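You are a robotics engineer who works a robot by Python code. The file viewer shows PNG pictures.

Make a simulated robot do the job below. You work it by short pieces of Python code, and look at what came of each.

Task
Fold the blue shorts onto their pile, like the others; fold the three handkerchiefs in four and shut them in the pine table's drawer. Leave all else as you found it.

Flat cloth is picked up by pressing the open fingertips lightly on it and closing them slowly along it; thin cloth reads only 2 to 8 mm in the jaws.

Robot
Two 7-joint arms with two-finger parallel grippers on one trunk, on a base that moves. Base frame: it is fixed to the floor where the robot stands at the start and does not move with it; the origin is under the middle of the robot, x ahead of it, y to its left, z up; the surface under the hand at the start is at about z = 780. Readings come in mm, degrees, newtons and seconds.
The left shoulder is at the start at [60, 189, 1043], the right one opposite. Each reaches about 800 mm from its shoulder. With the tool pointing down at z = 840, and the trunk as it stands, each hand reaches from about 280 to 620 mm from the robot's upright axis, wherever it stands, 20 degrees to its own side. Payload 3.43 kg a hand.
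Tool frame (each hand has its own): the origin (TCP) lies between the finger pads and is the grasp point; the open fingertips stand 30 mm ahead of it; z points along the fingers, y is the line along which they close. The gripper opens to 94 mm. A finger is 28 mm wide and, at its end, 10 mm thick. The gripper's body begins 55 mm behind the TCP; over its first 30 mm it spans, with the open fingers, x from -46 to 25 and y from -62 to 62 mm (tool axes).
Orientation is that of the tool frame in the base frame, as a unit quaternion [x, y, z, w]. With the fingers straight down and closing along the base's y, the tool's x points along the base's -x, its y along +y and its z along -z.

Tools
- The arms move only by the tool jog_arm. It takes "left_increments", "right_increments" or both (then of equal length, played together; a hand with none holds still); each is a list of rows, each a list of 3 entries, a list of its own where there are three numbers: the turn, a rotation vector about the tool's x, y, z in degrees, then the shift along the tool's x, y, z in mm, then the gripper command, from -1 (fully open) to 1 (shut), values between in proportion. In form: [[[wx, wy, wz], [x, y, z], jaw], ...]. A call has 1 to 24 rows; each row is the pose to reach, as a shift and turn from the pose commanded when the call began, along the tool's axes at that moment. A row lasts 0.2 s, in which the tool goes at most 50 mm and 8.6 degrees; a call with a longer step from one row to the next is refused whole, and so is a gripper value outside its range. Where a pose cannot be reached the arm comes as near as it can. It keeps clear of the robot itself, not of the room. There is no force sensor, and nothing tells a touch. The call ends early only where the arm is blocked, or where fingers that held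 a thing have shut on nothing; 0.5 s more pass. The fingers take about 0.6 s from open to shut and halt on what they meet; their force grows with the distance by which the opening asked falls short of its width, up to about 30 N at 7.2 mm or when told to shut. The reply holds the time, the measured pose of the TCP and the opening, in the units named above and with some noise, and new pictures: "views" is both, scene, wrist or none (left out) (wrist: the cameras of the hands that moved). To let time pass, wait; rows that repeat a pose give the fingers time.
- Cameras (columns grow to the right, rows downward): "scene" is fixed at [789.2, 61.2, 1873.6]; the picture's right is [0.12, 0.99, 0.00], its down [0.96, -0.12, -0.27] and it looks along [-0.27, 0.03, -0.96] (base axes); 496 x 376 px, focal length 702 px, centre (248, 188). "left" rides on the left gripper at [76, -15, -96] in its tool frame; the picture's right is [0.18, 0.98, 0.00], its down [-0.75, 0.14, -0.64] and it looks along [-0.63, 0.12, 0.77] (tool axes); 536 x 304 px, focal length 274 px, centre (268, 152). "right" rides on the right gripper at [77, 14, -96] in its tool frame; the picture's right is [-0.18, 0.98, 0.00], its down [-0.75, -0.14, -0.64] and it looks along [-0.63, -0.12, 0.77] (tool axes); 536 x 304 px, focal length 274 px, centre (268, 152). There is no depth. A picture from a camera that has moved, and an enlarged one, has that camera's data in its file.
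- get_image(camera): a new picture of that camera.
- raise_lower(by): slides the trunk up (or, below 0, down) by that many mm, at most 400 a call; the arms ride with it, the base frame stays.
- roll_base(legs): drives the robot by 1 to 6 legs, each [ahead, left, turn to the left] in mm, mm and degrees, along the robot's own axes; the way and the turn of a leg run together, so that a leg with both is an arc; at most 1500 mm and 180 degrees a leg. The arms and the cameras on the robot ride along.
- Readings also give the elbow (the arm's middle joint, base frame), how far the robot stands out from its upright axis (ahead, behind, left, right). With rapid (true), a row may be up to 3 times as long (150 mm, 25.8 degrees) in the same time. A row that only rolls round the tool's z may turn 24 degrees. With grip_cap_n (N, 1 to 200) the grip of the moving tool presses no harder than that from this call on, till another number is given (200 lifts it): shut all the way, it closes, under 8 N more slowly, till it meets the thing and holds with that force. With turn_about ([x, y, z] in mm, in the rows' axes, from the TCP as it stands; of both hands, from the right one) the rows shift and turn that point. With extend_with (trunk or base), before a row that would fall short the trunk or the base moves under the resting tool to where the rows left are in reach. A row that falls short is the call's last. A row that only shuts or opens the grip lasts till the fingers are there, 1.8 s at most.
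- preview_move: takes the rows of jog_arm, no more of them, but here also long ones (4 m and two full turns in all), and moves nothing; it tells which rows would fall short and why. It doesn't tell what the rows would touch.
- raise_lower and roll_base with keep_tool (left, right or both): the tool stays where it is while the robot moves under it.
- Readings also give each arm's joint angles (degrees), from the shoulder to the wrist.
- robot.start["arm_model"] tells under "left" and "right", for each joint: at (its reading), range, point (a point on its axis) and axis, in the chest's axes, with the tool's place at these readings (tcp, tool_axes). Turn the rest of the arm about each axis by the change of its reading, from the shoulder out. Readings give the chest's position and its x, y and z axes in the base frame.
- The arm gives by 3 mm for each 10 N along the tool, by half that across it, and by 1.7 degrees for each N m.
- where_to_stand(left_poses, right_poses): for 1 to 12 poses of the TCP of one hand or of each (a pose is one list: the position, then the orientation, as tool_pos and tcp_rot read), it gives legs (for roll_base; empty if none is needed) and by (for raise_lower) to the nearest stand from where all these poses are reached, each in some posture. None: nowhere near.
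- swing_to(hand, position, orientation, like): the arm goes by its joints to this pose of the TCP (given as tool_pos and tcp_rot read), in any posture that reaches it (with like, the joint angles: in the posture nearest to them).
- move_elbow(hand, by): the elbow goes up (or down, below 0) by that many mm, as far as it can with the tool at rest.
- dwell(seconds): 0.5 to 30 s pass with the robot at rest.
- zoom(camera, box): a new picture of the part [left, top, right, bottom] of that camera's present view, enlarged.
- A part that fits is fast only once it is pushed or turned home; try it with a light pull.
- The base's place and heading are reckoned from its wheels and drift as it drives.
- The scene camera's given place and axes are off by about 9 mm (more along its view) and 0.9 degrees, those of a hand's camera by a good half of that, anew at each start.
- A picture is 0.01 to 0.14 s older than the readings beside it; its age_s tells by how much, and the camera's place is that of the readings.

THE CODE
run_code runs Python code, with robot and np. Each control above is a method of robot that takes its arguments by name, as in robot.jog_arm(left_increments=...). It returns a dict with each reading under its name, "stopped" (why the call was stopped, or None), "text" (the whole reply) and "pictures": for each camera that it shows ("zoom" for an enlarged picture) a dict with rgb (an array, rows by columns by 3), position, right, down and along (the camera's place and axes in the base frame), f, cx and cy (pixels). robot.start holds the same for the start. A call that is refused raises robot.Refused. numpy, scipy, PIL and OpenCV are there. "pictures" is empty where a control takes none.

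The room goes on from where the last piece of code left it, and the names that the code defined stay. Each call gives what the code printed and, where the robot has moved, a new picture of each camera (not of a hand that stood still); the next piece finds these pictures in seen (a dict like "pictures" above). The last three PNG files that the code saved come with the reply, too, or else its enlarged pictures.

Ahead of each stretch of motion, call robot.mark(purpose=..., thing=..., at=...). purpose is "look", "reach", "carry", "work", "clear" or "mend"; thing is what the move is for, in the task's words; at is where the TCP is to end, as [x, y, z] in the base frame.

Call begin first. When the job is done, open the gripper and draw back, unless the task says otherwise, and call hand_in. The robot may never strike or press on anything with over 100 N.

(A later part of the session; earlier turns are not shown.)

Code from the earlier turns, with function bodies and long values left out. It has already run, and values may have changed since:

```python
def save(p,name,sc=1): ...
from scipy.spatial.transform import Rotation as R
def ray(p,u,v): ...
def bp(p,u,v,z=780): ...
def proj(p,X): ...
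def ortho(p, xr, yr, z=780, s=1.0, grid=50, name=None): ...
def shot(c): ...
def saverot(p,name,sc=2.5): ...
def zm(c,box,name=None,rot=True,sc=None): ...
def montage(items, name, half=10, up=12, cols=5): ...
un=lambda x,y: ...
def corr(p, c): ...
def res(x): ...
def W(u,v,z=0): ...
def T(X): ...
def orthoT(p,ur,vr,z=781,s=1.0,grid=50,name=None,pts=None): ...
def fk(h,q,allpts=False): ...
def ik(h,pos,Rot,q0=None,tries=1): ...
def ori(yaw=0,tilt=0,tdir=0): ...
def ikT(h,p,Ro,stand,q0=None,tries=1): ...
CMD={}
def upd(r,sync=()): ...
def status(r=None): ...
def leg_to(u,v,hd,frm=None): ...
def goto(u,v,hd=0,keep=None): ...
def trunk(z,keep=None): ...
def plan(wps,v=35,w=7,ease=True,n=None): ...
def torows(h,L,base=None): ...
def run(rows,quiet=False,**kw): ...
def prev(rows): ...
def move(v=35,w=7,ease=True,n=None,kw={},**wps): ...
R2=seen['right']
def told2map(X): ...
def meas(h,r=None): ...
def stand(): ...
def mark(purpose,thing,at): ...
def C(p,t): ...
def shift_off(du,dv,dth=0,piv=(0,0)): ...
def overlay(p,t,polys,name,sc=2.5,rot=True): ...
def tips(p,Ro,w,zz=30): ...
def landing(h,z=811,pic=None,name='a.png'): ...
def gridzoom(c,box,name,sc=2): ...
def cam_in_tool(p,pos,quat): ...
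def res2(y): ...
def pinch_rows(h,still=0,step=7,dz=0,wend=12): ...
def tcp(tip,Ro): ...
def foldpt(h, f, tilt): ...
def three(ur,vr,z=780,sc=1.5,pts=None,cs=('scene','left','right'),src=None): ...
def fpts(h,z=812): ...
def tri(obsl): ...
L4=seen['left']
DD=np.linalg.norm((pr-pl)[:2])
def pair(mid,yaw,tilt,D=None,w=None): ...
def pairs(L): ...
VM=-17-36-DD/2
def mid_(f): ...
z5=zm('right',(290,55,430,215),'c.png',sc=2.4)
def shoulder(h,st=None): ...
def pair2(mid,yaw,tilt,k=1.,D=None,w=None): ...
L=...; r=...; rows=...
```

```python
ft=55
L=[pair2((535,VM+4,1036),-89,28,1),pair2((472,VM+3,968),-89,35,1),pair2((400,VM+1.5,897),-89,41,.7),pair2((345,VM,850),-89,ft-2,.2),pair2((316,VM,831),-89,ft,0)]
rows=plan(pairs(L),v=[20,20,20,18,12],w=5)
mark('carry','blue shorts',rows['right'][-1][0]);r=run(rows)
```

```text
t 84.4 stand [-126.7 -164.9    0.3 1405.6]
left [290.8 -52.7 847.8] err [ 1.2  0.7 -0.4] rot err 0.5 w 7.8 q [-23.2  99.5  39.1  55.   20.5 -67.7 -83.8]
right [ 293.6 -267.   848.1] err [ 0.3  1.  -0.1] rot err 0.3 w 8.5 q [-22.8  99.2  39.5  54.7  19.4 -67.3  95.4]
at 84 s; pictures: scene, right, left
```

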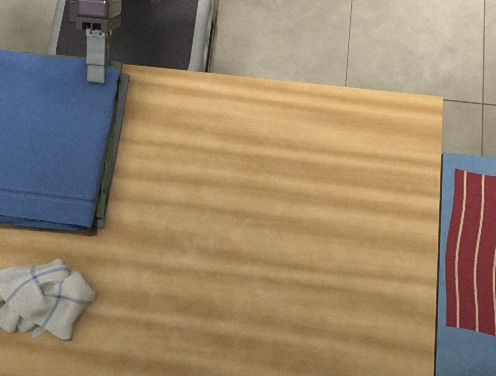

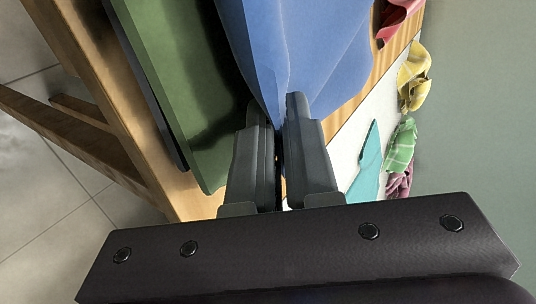

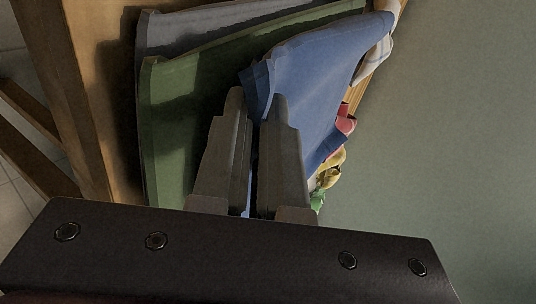

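```python
z=zm('scene',(0,40,200,260),'a.png',sc=2.2)
orthoT(C(z,'scene'),(230,620),(-260,60),z=820,s=2.6,name='b.png',grid=25,pts=[(274,-25),(537,-13)])
z=zm('right',(160,0,400,136),'c.png',sc=2)
```

```text
at 84 s; pictures: a.png, b.png, c.png
```

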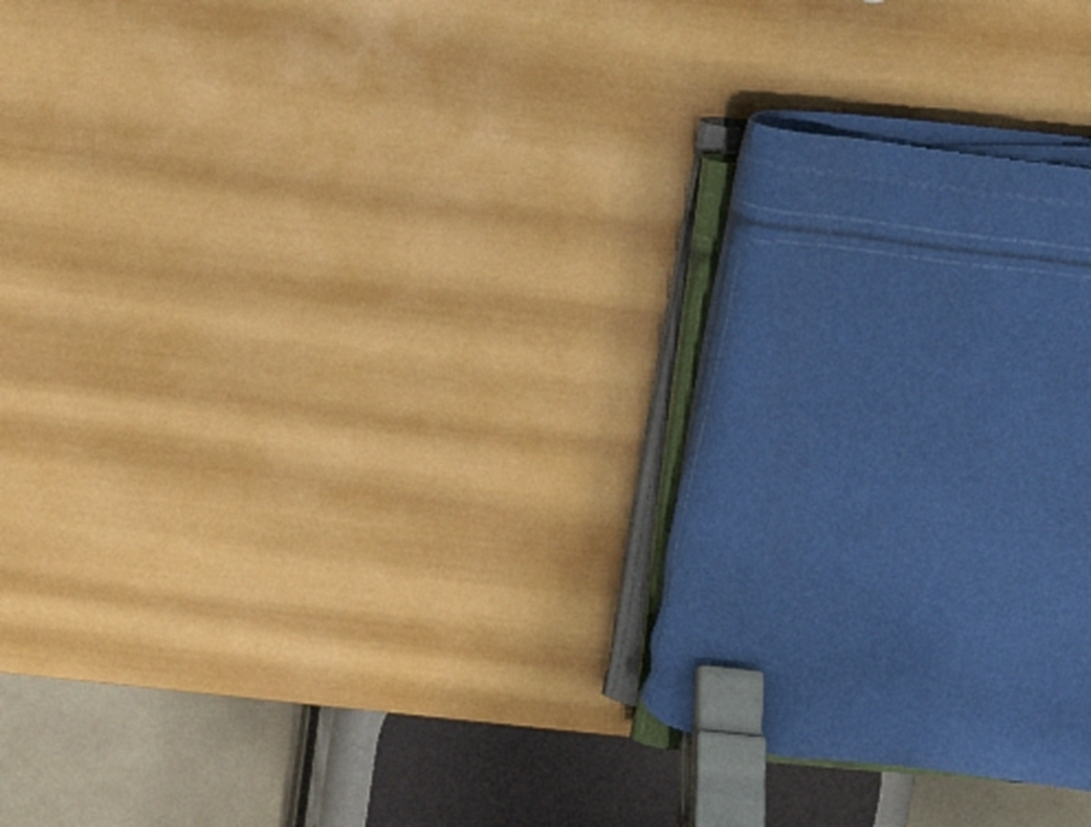

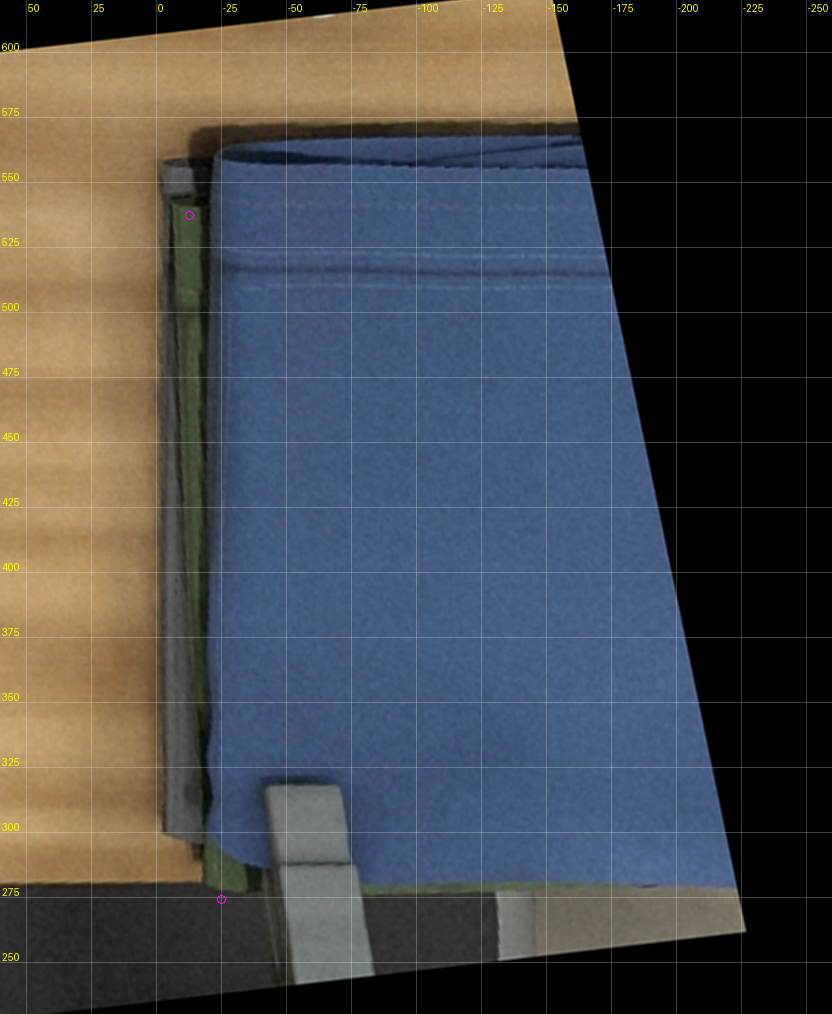

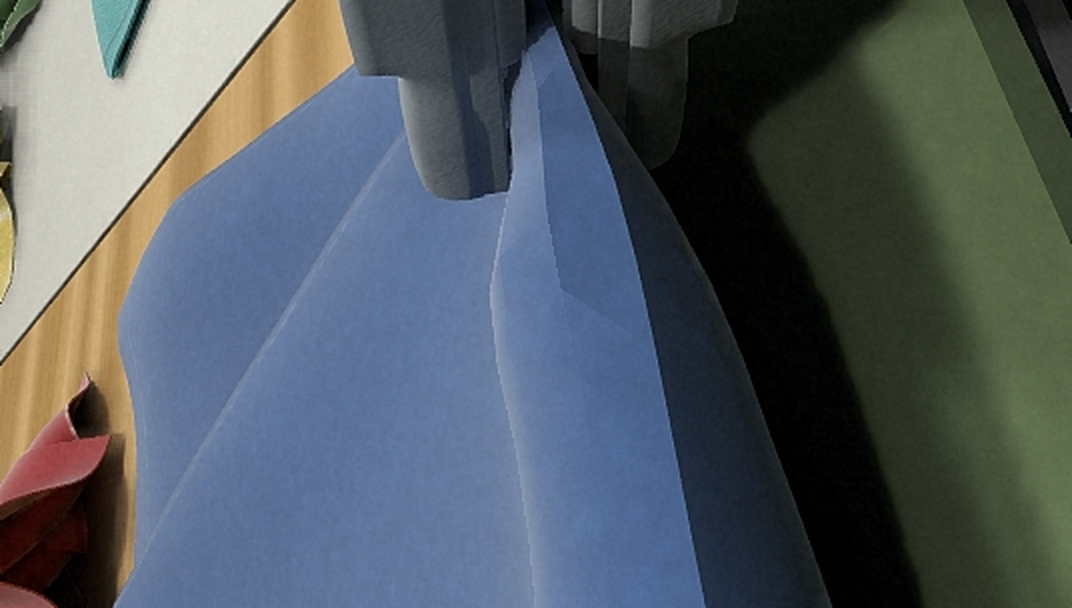

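```python
a=pair2((303,VM+4,826),-89,55,0)
up=a[0][1][:,1];up=up if up[2]>0 else -up
b=[(p+up*13,Ro,36) for p,Ro,_ in a]
rows=plan(pairs([a]),v=6);r=prev(rows)
mark('carry','blue shorts',a[1][0])
if 'every row' in r['text']:
    run(rows)
    mark('clear','blue shorts',b[1][0]+[-60,0,10])
    r=move(n=4,ease=False,left=[b[0]],right=[b[1]])
```

```text
4 rows: every row is in reach
t 85.7 stand [-126.7 -165.     0.3 1405.6]
left [277.5 -48.8 843.1] err [ 0.9  0.6 -0.1] rot err 0.6 w 7.8 q [-23.7 100.8  39.8  54.7  20.6 -69.3 -83. ]
right [ 280.4 -263.1  842.9] err [ 0.1  0.9 -0.3] rot err 0.3 w 8.5 q [-25.4 100.5  39.9  54.1  21.5 -68.3  96.5]
t 87.5 stand [-126.7 -164.9    0.3 1405.6]
left [284.1 -48.6 853.3] err [ 0.1  0.7 -0.6] rot err 0.2 w 35.9 q [-23.5  98.2  40.4  56.5  21.1 -69.3 -83.5]
right [ 288.7 -263.2  852.6] err [ 0.9  0.7 -1.3] rot err 0.2 w 36.6 q [-24.3  98.1  40.5  55.6  20.6 -68.3  96.1]
at 87 s; pictures: scene, right, left
```

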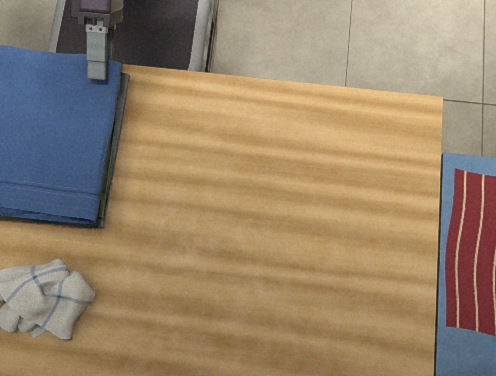

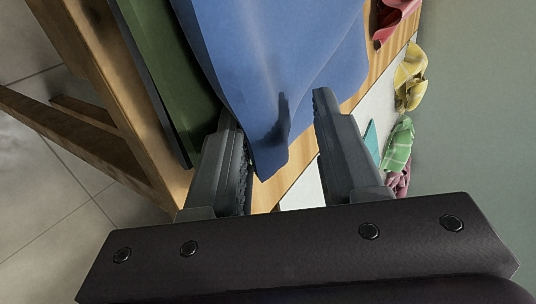

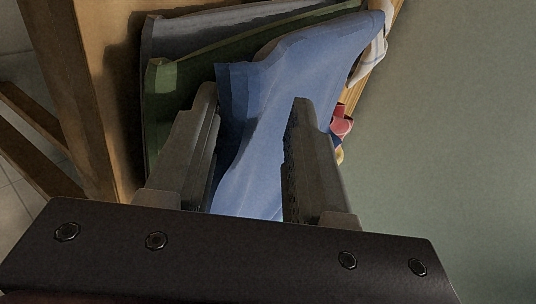

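```python
pl,Rl=CMD['left'];pr,Rr_=CMD['right']
rows=plan({'left':[(pl+[-30,0,2],),(pl+[-52,0,10],)],'right':[(pr+[-30,0,2],),(pr+[-52,0,10],)]},v=12);r=prev(rows)
if 'every row' in r['text']: run(rows)
else:
    st=stand();goto(st[0]-60,st[1],st[2])
```

```text
6 rows: every row is in reach
t 89.2 stand [-126.7 -164.9    0.3 1405.5]
left [232.7 -48.4 863.8] err [ 0.7  0.9 -0.1] rot err 0.3 w 35.9 q [-30.9  95.7  46.3  61.3  26.4 -75.8 -77.7]
right [ 236.8 -262.8  863.3] err [ 1.1  1.1 -0.6] rot err 0.2 w 36.3 q [-32.3  95.3  46.6  60.4  26.4 -74.7 102. ]
at 89 s; pictures: scene, right, left
```

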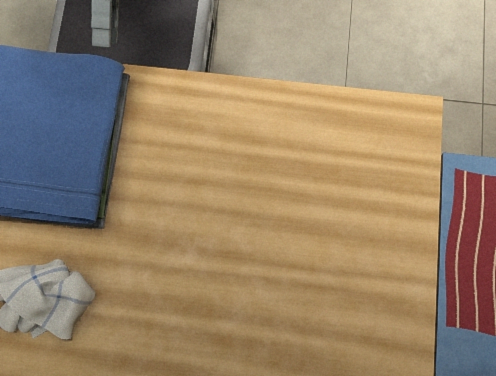

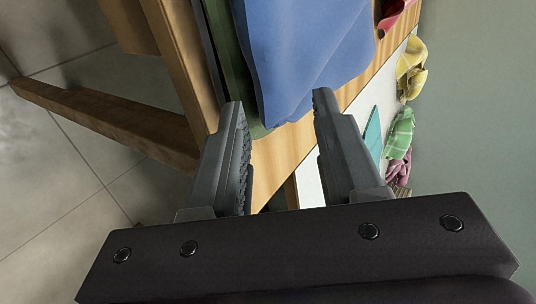

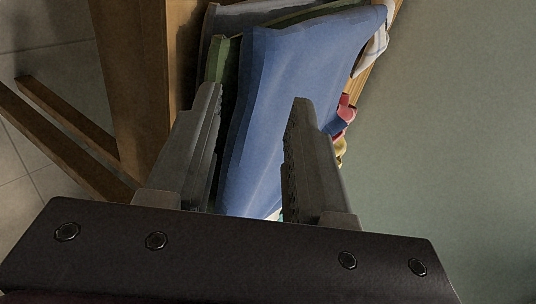

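```python
def az(h,p): e=np.array(p,float)-shoulder(h);return np.degrees(np.arctan2(e[1],e[0]))
def wp(h,p,yaw,tilt,w=None): return (np.array(p,float),ori(yaw,tilt,az(h,p)),w)
rows=plan({'left':[wp('left',(240,-48,940),-80,40,60),wp('left',(275,-60,1080),-50,15,94),wp('left',(300,-80,1200),-20,0)],
           'right':[wp('right',(245,-290,940),-85,40,60),wp('right',(310,-370,1110),-65,15,94),wp('right',(380,-440,1290),-45,8)]},v=35)
r=prev(rows)
mark('look','the pile and the handkerchiefs',(380,-440,1290))
if 'every row' in r['text']: run(rows)
```

```text
17 rows: left hand would fall short: row 13, 14, 15, 16, 17 (row 13: the arm can't take that pose from this posture; short by 14.0 mm and 4.0 degrees; another posture of the arm reaches the last pose; with extend_with the robot looks for a place from which the rows are in reach)
at 89 s; pictures: scene
```

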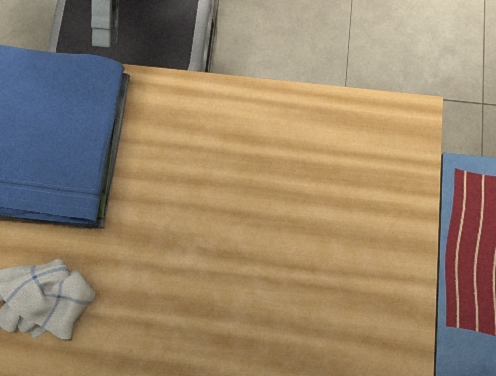

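```python
rows=plan({'left':[wp('left',(235,-46,960),-82,25,60),wp('left',(255,-50,1080),-60,0,94),wp('left',(290,-70,1200),-20,0)],
           'right':[wp('right',(245,-290,960),-85,35,60),wp('right',(310,-370,1110),-65,15,94),wp('right',(380,-440,1290),-45,8)]},v=35)
r=prev(rows)
if 'every row' in r['text']: run(rows)
```

```text
18 rows: right hand would fall short: row 13, 14, 15, 16, 17, 18 (row 13: the arm can't take that pose from this posture; short by 20.0 mm and 2.0 degrees; another posture of the arm reaches the last pose; with extend_with the robot looks for a place from which the rows are in reach)
at 89 s; pictures: scene
```

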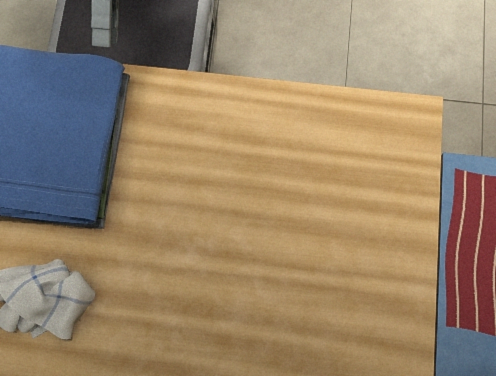

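```python
for cand in([wp('right',(240,-285,960),-85,25,60),wp('right',(280,-350,1090),-70,0,94),wp('right',(380,-440,1290),-45,8)],
            [wp('right',(245,-290,940),-85,40,60),wp('right',(310,-370,1110),-65,15,94),wp('right',(380,-440,1290),-45,8)]):
    rows=plan({'left':[wp('left',(235,-46,960),-82,25,60),wp('left',(255,-50,1080),-60,0,94),wp('left',(290,-70,1200),-20,0)],'right':cand},v=35)
    r=prev(rows)
    if 'every row' in r['text']: run(rows);break
```

```text
18 rows: right hand would fall short: row 10, 11, 12, 13, 14, 15, 16, 17, 18 (row 10: the arm can't take that pose from this posture; short by 16.0 mm and 3.0 degrees; another posture of the arm reaches the last pose; with extend_with the robot looks for a place from which the rows are in reach)
18 rows: right hand would fall short: row 13, 14, 15, 16, 17, 18 (row 13: the arm can't take that pose from this posture; short by 17.0 mm and 2.0 degrees; another posture of the arm reaches the last pose; with extend_with the robot looks for a place from which the rows are in reach)
at 89 s; pictures: scene
```

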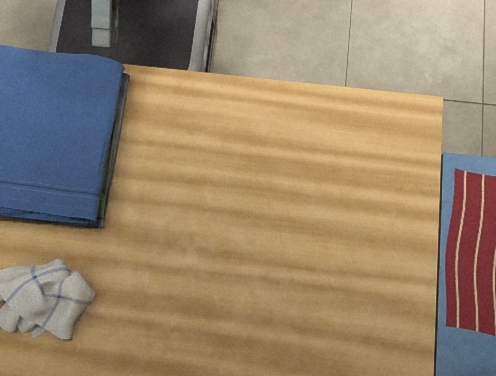

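```python
def inplane(rows,nin=4,nout=0):
    out={}
    for h,L in rows.items():
        M=[]
        for i,(p,Ro,w) in enumerate(L):
            e=p-shoulder(h);n=np.array([-e[1],e[0],0]);n/=np.linalg.norm(n);z=Ro[:,2];z2=z-n*(z@n);z2/=np.linalg.norm(z2)
            k=min(1,(i+1)/nin)*(min(1,(len(L)-1-i)/nout) if nout else 1)
            M.append((p,R.from_rotvec(np.cross(z,z2)*k).as_matrix()@Ro,w))
        out[h]=M
    return out
rows=inplane(plan({'left':[wp('left',(235,-46,960),-82,25,60),wp('left',(255,-50,1080),-60,0,94),wp('left',(290,-70,1200),-20,0)],
  'right':[wp('right',(245,-290,960),-85,35,60),wp('right',(310,-370,1110),-65,15,94),wp('right',(380,-440,1290),-45,8)]},v=35,w=6))
r=prev(rows)
if 'every row' in r['text']: run(rows)
```

```text
20 rows: every row is in reach
t 94.2 stand [-126.7 -164.9    0.3 1405.6]
left [ 290.9  -69.2 1199. ] err [ 0.9  0.8 -1. ] rot err 0.2 w 94.0 q [-15.1  27.6  19.5 105.5   0.2  27.2  -5.6]
right [ 380.4 -438.7 1289.2] err [ 0.4  1.3 -0.8] rot err 0.2 w 93.2 q [11.4 27.2 11.4 93.6  0.1 39.5 33.8]
at 94 s; pictures: scene, right, left
```

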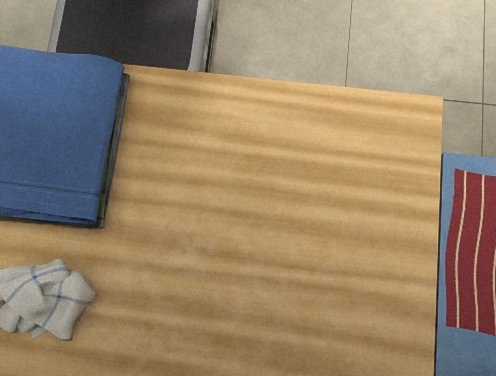

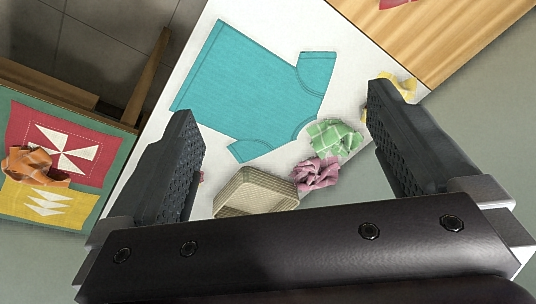

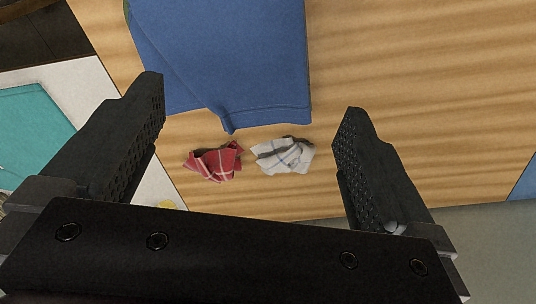

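```python
L6=seen['left'];R6=seen['right']
z=zm('left',(100,0,340,140),'a.png',sc=2.3);zg=zm('right',(275,105,385,205),'b.png',sc=2.4);z=zm('right',(0,80,150,240),'c.png',sc=2.4)
```

```text
at 94 s; pictures: a.png, b.png, c.png
```

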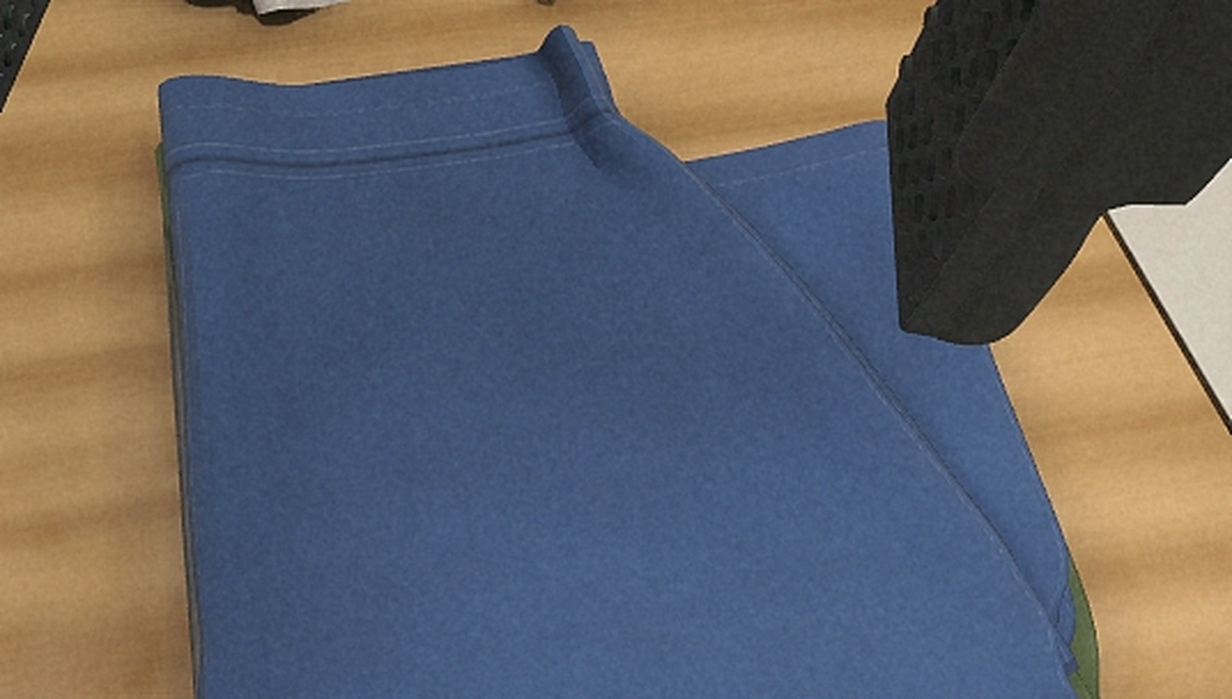

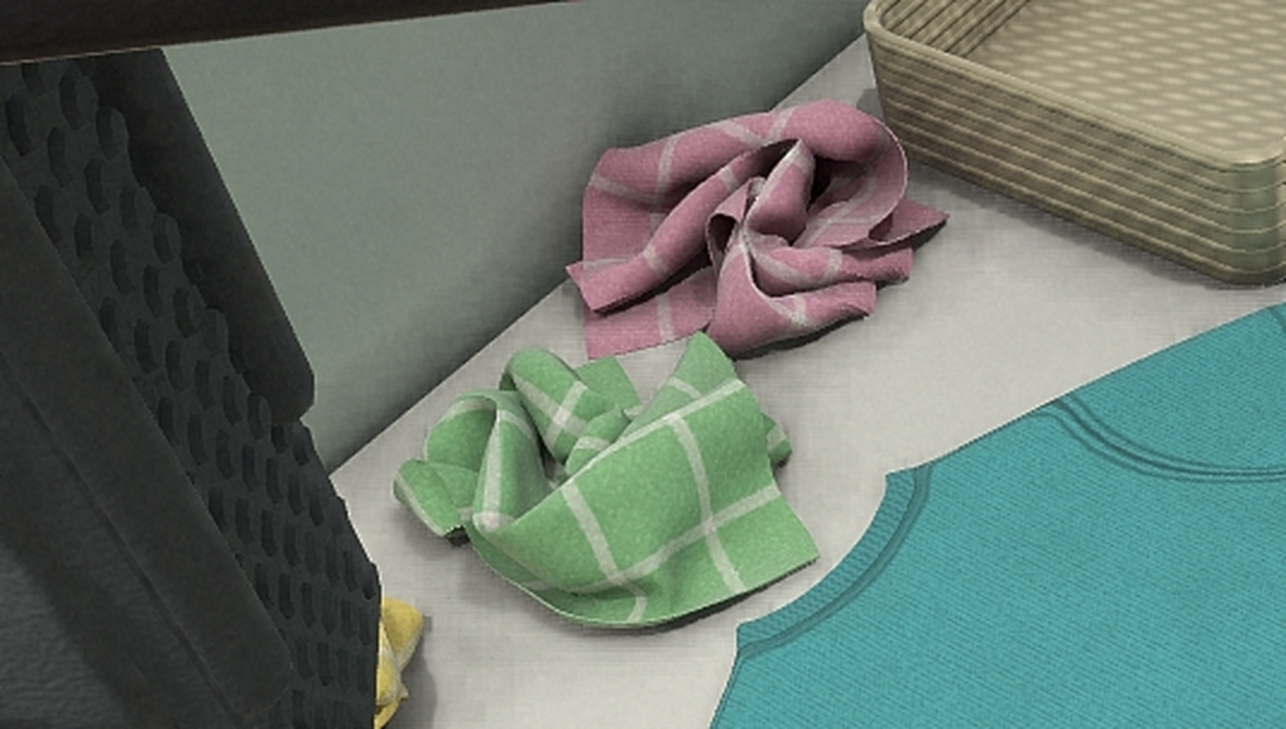

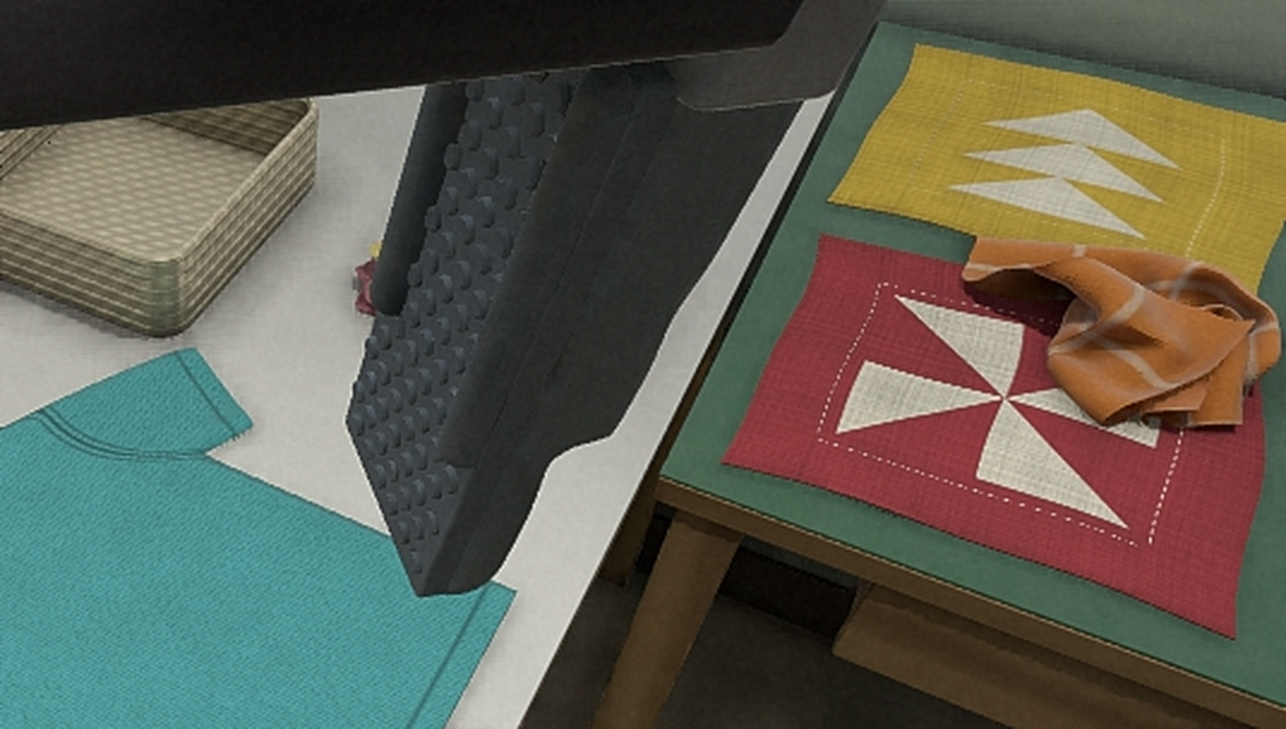

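```python
rows=plan({'left':[((270,120,1270),ori(105,25,105))],'right':[((290,-480,1290),ori(-115,25,-115))]},v=35,w=8)
r=prev(rows)
mark('look','the three handkerchiefs',(290,-480,1290))
if 'every row' in r['text']:
    run(rows);saverot(shot('left'),'a.png',2.2);saverot(shot('right'),'b.png',2.2)
```

```text
18 rows: every row is in reach
t 98.3 stand [-126.7 -164.9    0.3 1409. ]
left [ 270.8  121.8 1269. ] err [ 0.8  1.8 -1. ] rot err 0.2 w 94.0 q [  1.6  14.2  29.  101.2 -34.4  46.8 129.1]
right [ 290.5 -478.7 1289. ] err [ 0.5  1.3 -1. ] rot err 0.3 w 93.2 q [  7.4  22.   18.2  98.3 -29.9  53.8 128.4]
at 98 s; pictures: scene, right, left, a.png, b.png
```

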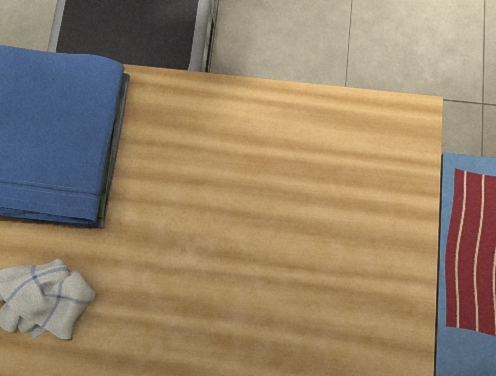

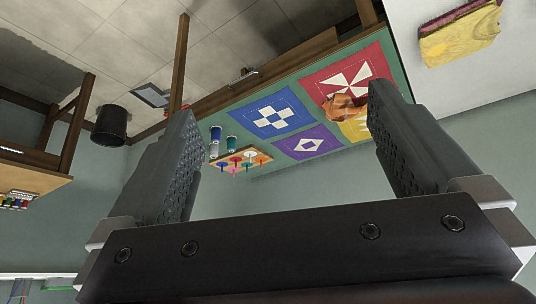

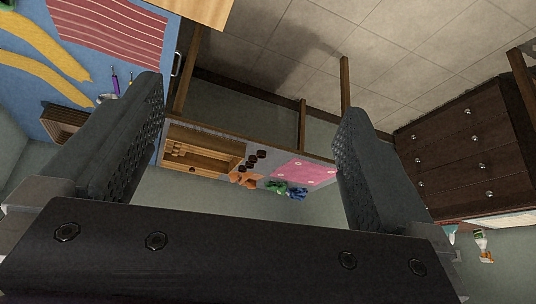

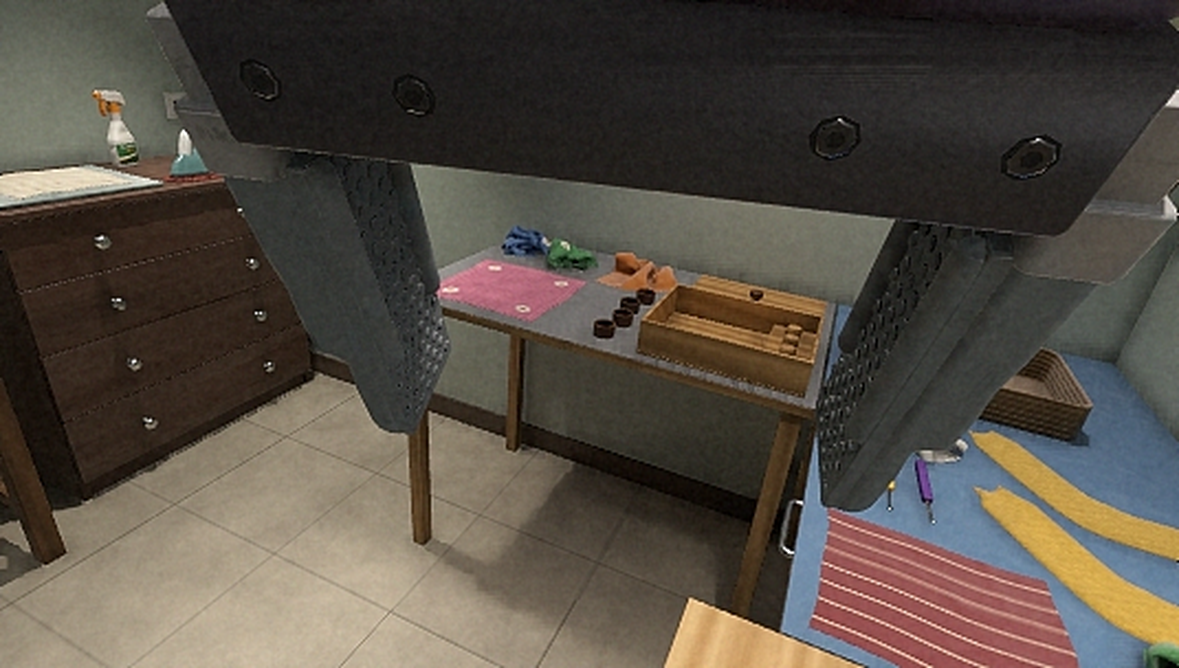

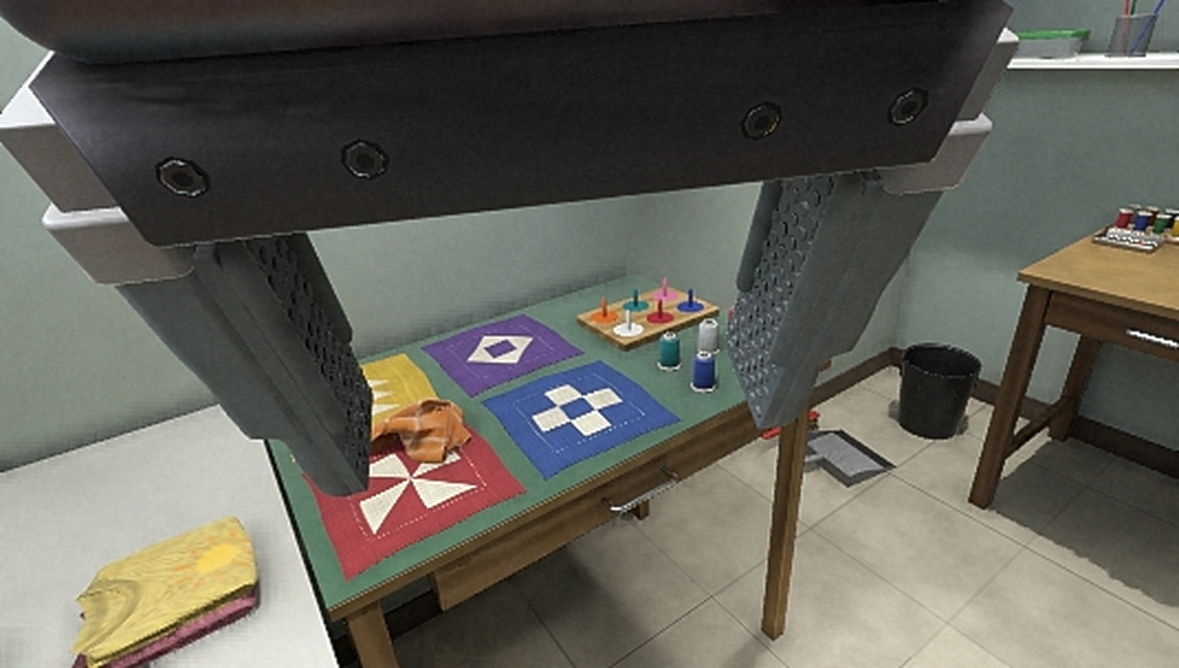

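```python
z=zm('left',(220,150,345,210),'a.png',sc=2.4);z=zm('left',(150,115,280,200),'b.png',sc=2.4)
q=C(seen['left'],'left')
for uv in[(307,187),(336,172),(270,176),(296,160)]:print(T(bp(q,*uv,780)))
```

```text
[-577.2 1468.2  780. ]
[-558.8 1144.8  780. ]
[-296.7 1426.3  780. ]
[-302.6 1127.5  780. ]
at 98 s; pictures: a.png, b.png
```

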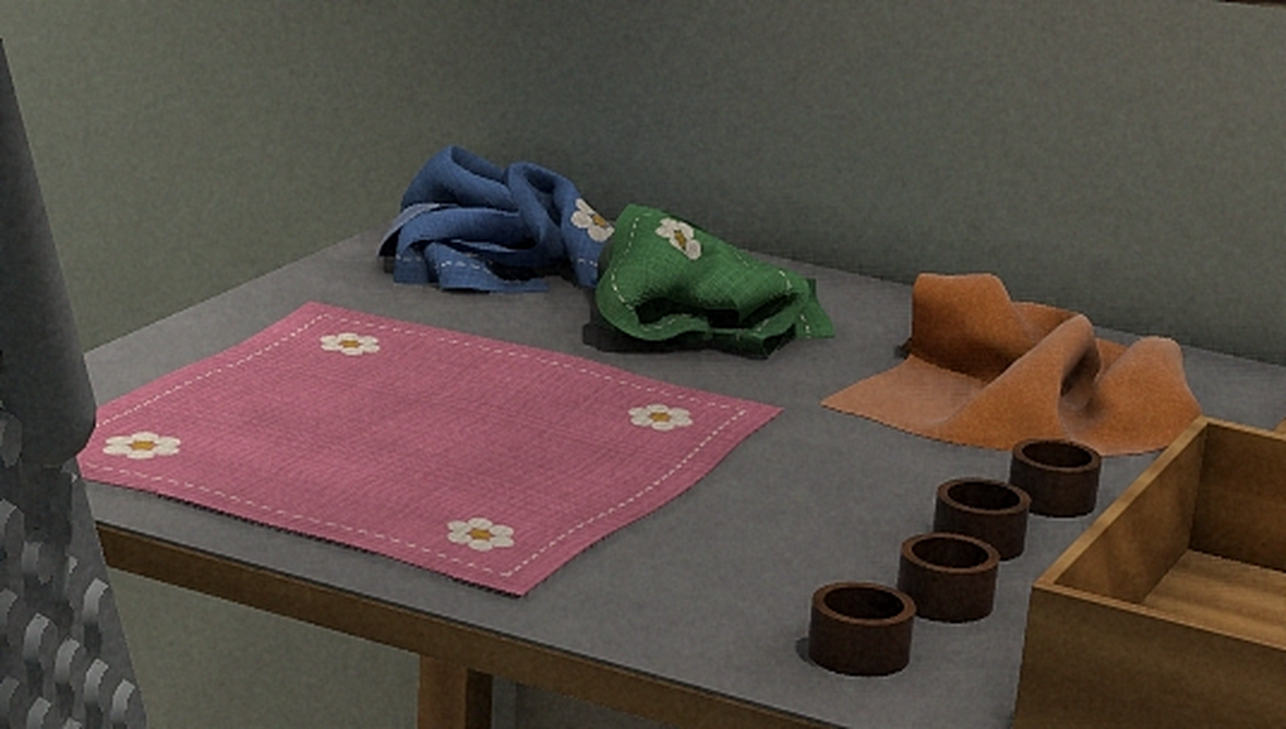

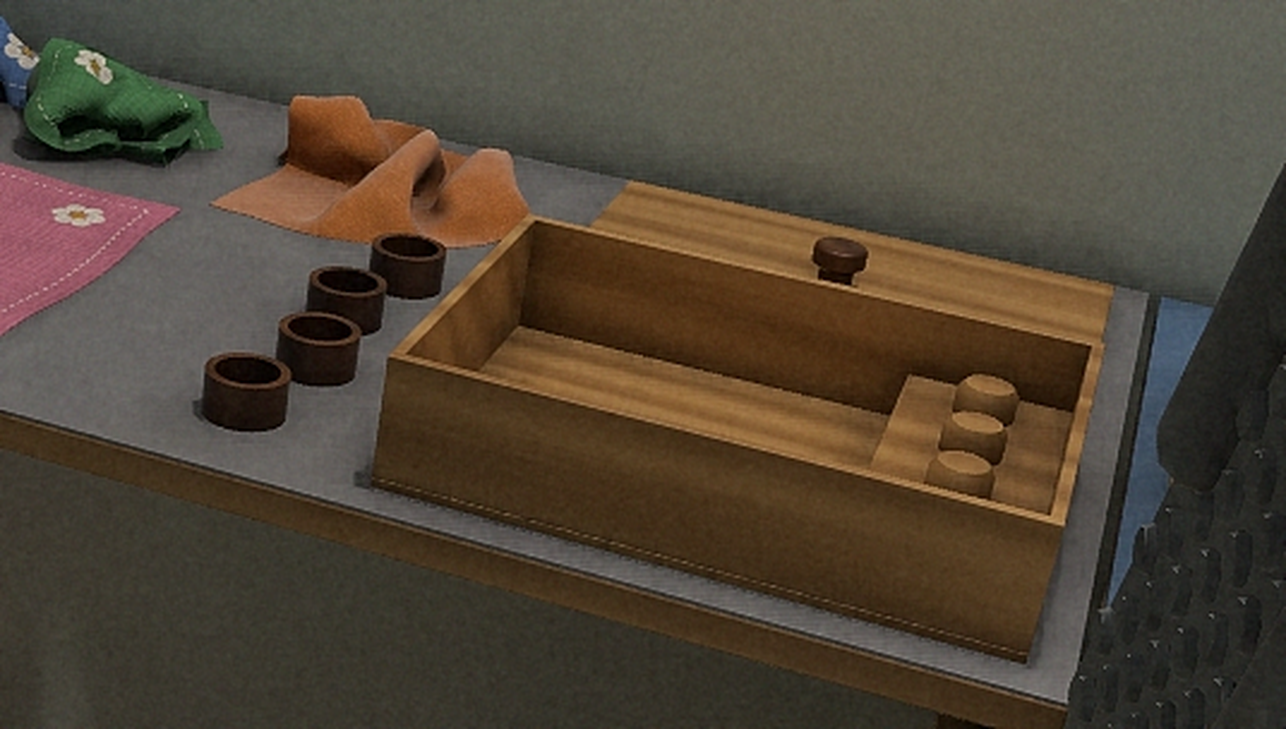

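```python
zd=robot.zoom(camera='left',box=[220,150,345,210])['pictures']['zoom']
orthoT(C(zd,'left'),(-700,0),(1000,1700),z=780,s=1.4,name='a.png')
orthoT(C(zg,'right'),(720,1020),(-950,-550),z=790,s=3,name='b.png',grid=25)
orthoT(C(z5,'right'),(720,1020),(-780,-380),z=784,s=3,name='c.png',grid=25)
```

```text
at 98 s; pictures: a.png, b.png, c.png
```

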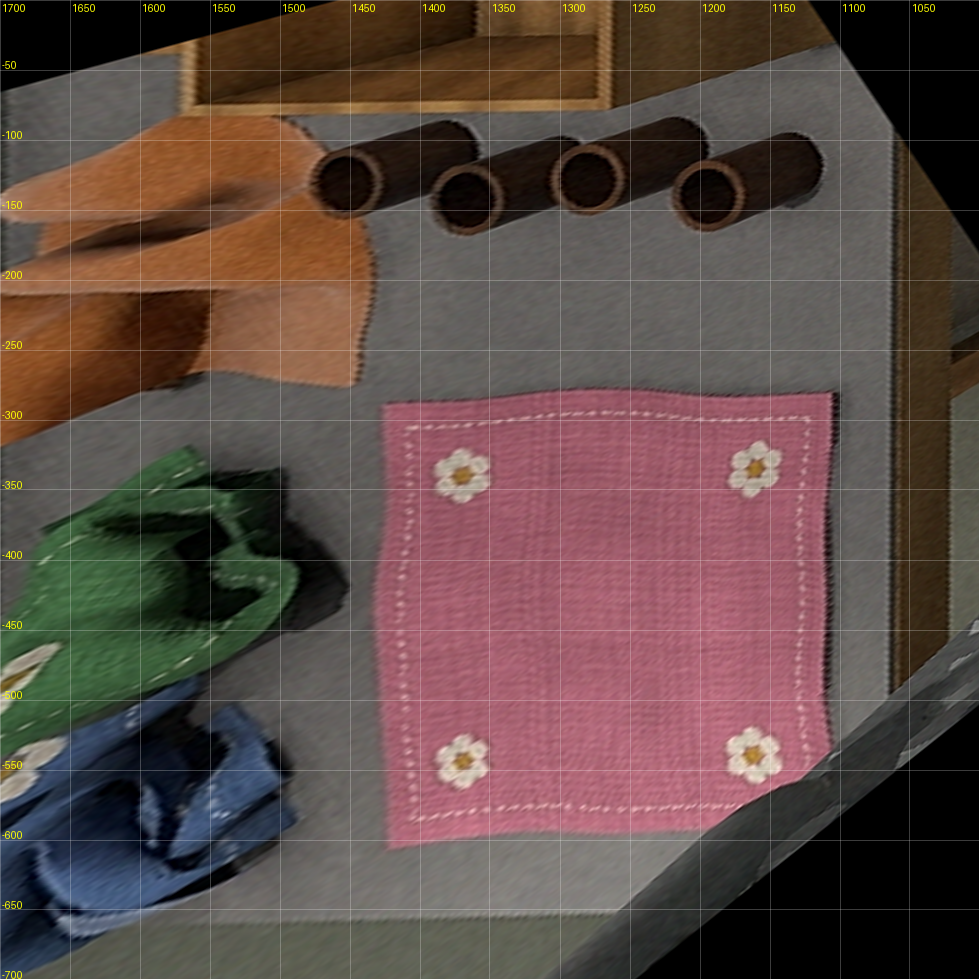

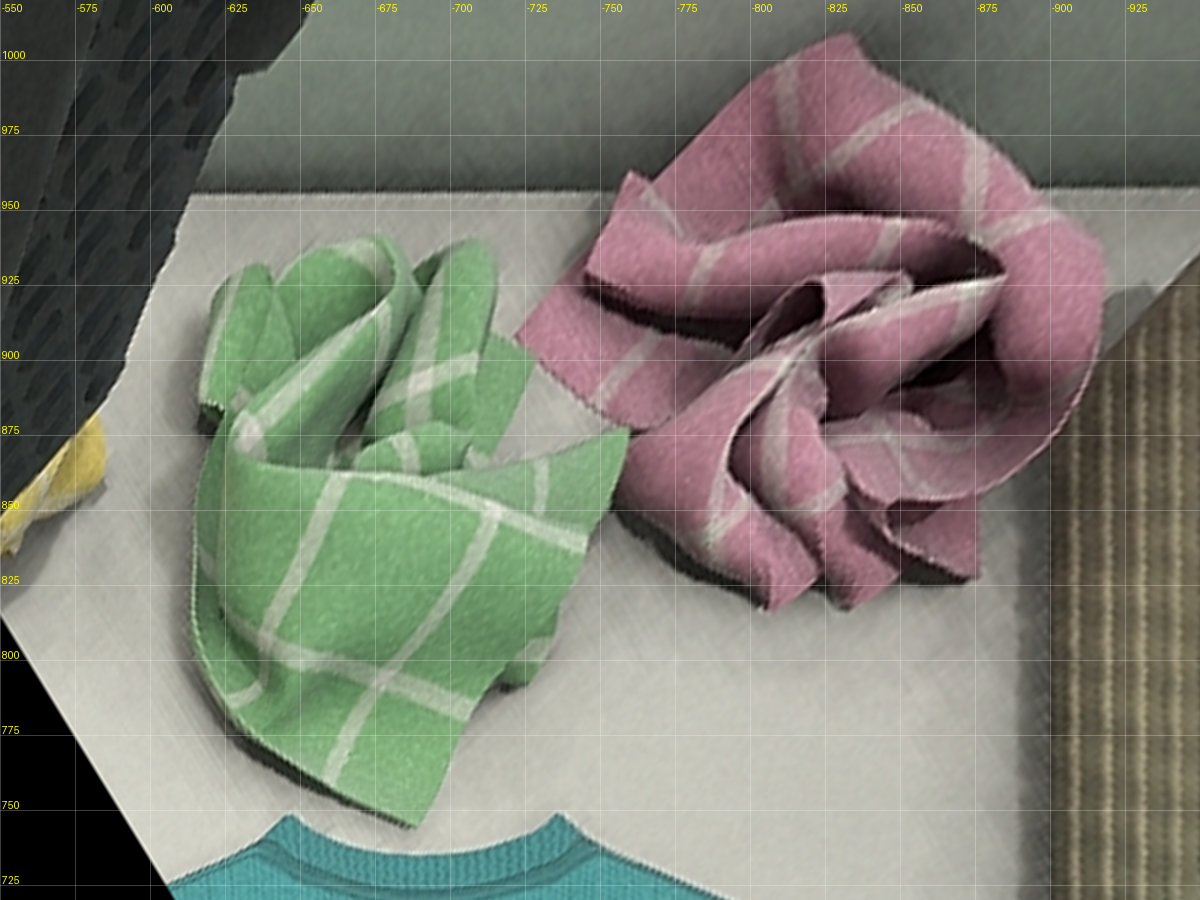

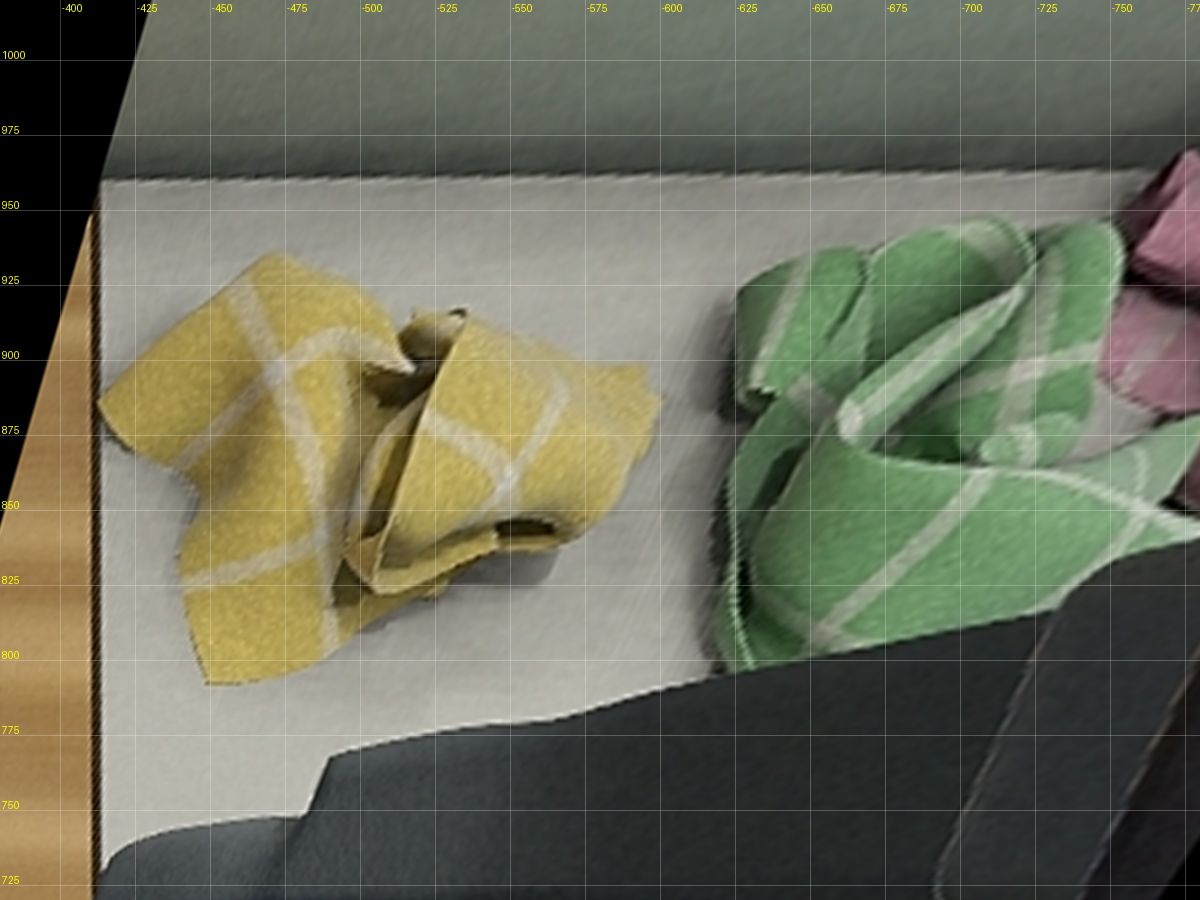

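```python
R7=seen['right'];q=C(R7,'right')
un2=lambda x_,y_:(536-x_/2.2,304-y_/2.2)
print('green table corners',T(bp(q,*un2(330,608),780)),T(bp(q,*un2(740,400),780)),'leg',T(bp(q,*un2(772,638),0)),'handle',T(bp(q,*un2(610,512),700)))
q=C(R6,'right')
print('R6 green corner',T(bp(q,140,131,780)),'leg foot',T(bp(q,166,28,0)))
q=C(L4,'left');print('white leg foot?',T(bp(q,93,21,0)),T(bp(q,99,29,0)))
q=C(R2,'right');print(T(bp(q,124,19,0)),T(bp(q,128,28,0)),T(bp(q,119,49,0)),T(bp(q,123,56,0)))
orthoT(C(R7,'right'),(-900,700),(-1800,-500),z=780,s=.7,name='a.png',grid=100)
```

```text
green table corners [ 356. -965.  780.] [-316.4 -973.   780. ] leg [ -504.8 -1003.4     0. ] handle [ -34.8 -965.   700. ]
R6 green corner [ 360.1 -937.2  780. ] leg foot [ 319.3 -985.5    0. ]
white leg foot? [ 308.7 -983.7    0. ] [ 342.3 -982.6    0. ]
[ 292.9 -358.8    0. ] [ 324.3 -360.     0. ] [ 389.3 -433.5    0. ] [ 417.5 -432.2    0. ]
at 98 s; pictures: a.png
```

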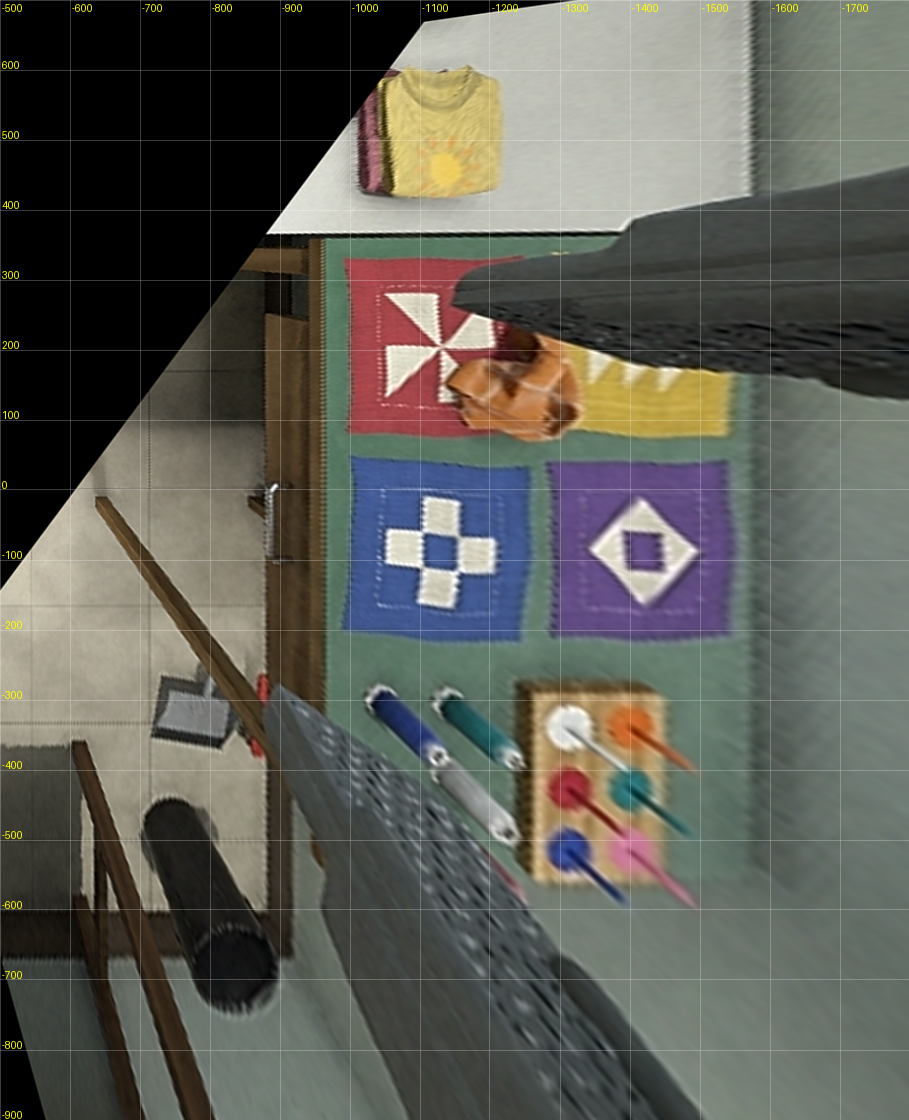

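```python
st=stand()
rows=plan({'left':[((st[0]+340,st[1]+215,1215),ori(0))],'right':[((st[0]+340,st[1]-90,1215),ori(0))]},v=35,w=8)
r=prev(rows)
mark('reach','yellow handkerchief',(670,-507,1085))
if 'every row' in r['text']:
    run(rows)
    l1=leg_to(0,-712,0);l2=leg_to(320,-722,0,frm=np.array([0,-712,0,0]))
    r=robot.roll_base(legs=[l1,l2]);upd(r,('left','right'));status(r)
    r=trunk(1280)
```

```text
17 rows: every row is in reach
t 102.8 stand [-126.7 -164.9    0.3 1409.2]
left [ 214.6   52.  1214.1] err [ 1.3  1.8 -0.9] rot err 0.3 w 94.0 q [  4.8  16.5  20.5 125.6   0.2  17.5  -5.1]
right [ 213.9 -253.5 1213.6] err [ 0.6  1.4 -1.4] rot err 0.3 w 93.2 q [-19.2  17.1  21.5 122.3  -0.6  19.   20.3]
t 108.2 stand [ 335.2 -756.4    0.5 1409.1]
left [ 672.4 -538.8 1214.7] err [0. 0. 0.] rot err 0.0 w 94.0 q [  4.8  16.3  20.7 125.7   0.4  17.2  -5.8]
right [ 672.4 -844.1 1215.1] err [0. 0. 0.] rot err 0.0 w 93.2 q [-19.2  16.9  21.5 122.5  -0.6  19.   20.4]
t 110.3 stand [ 335.1 -756.5    0.5 1279.4]
left [ 675.4 -538.5 1085.3] err [0. 0. 0.] rot err 0.0 w 94.0 q [  4.9  16.4  20.3 125.6   0.3  17.6  -5.8]
right [ 674.8 -843.6 1085.8] err [0. 0. 0.] rot err 0.0 w 93.2 q [-19.2  16.7  21.8 122.1  -0.6  19.4  20.4]
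at 110 s; pictures: scene, right, left
```

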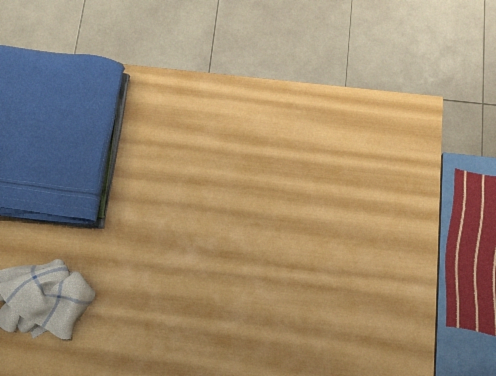

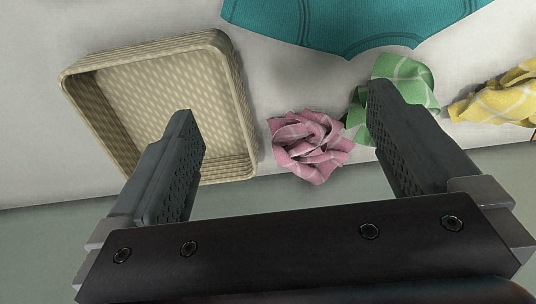

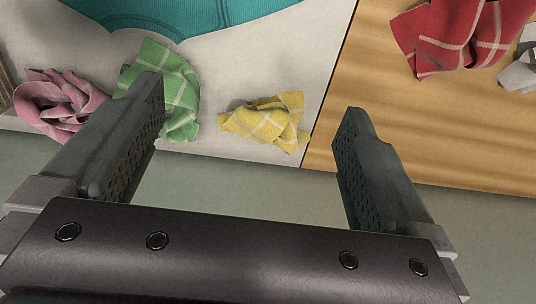

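```python
L8=seen['left'];R8=seen['right']
print('far right corner of pine',T(bp(C(L8,'left'),301,168,780)),'collar',T(bp(C(L8,'left'),178,44,782)),T(bp(C(R8,'right'),413,50,782)))
zy=zm('left',(205,78,325,165),'a.png',sc=2.4);zp=zm('right',(255,98,375,192),'b.png',sc=2.4);zgl=zm('left',(100,25,220,150),'c.png',sc=2.4)
```

```text
far right corner of pine [ 967.6 -411.4  780. ] collar [ 758.5 -649.9  782. ] [ 765.2 -654.1  782. ]
at 110 s; pictures: a.png, b.png, c.png
```

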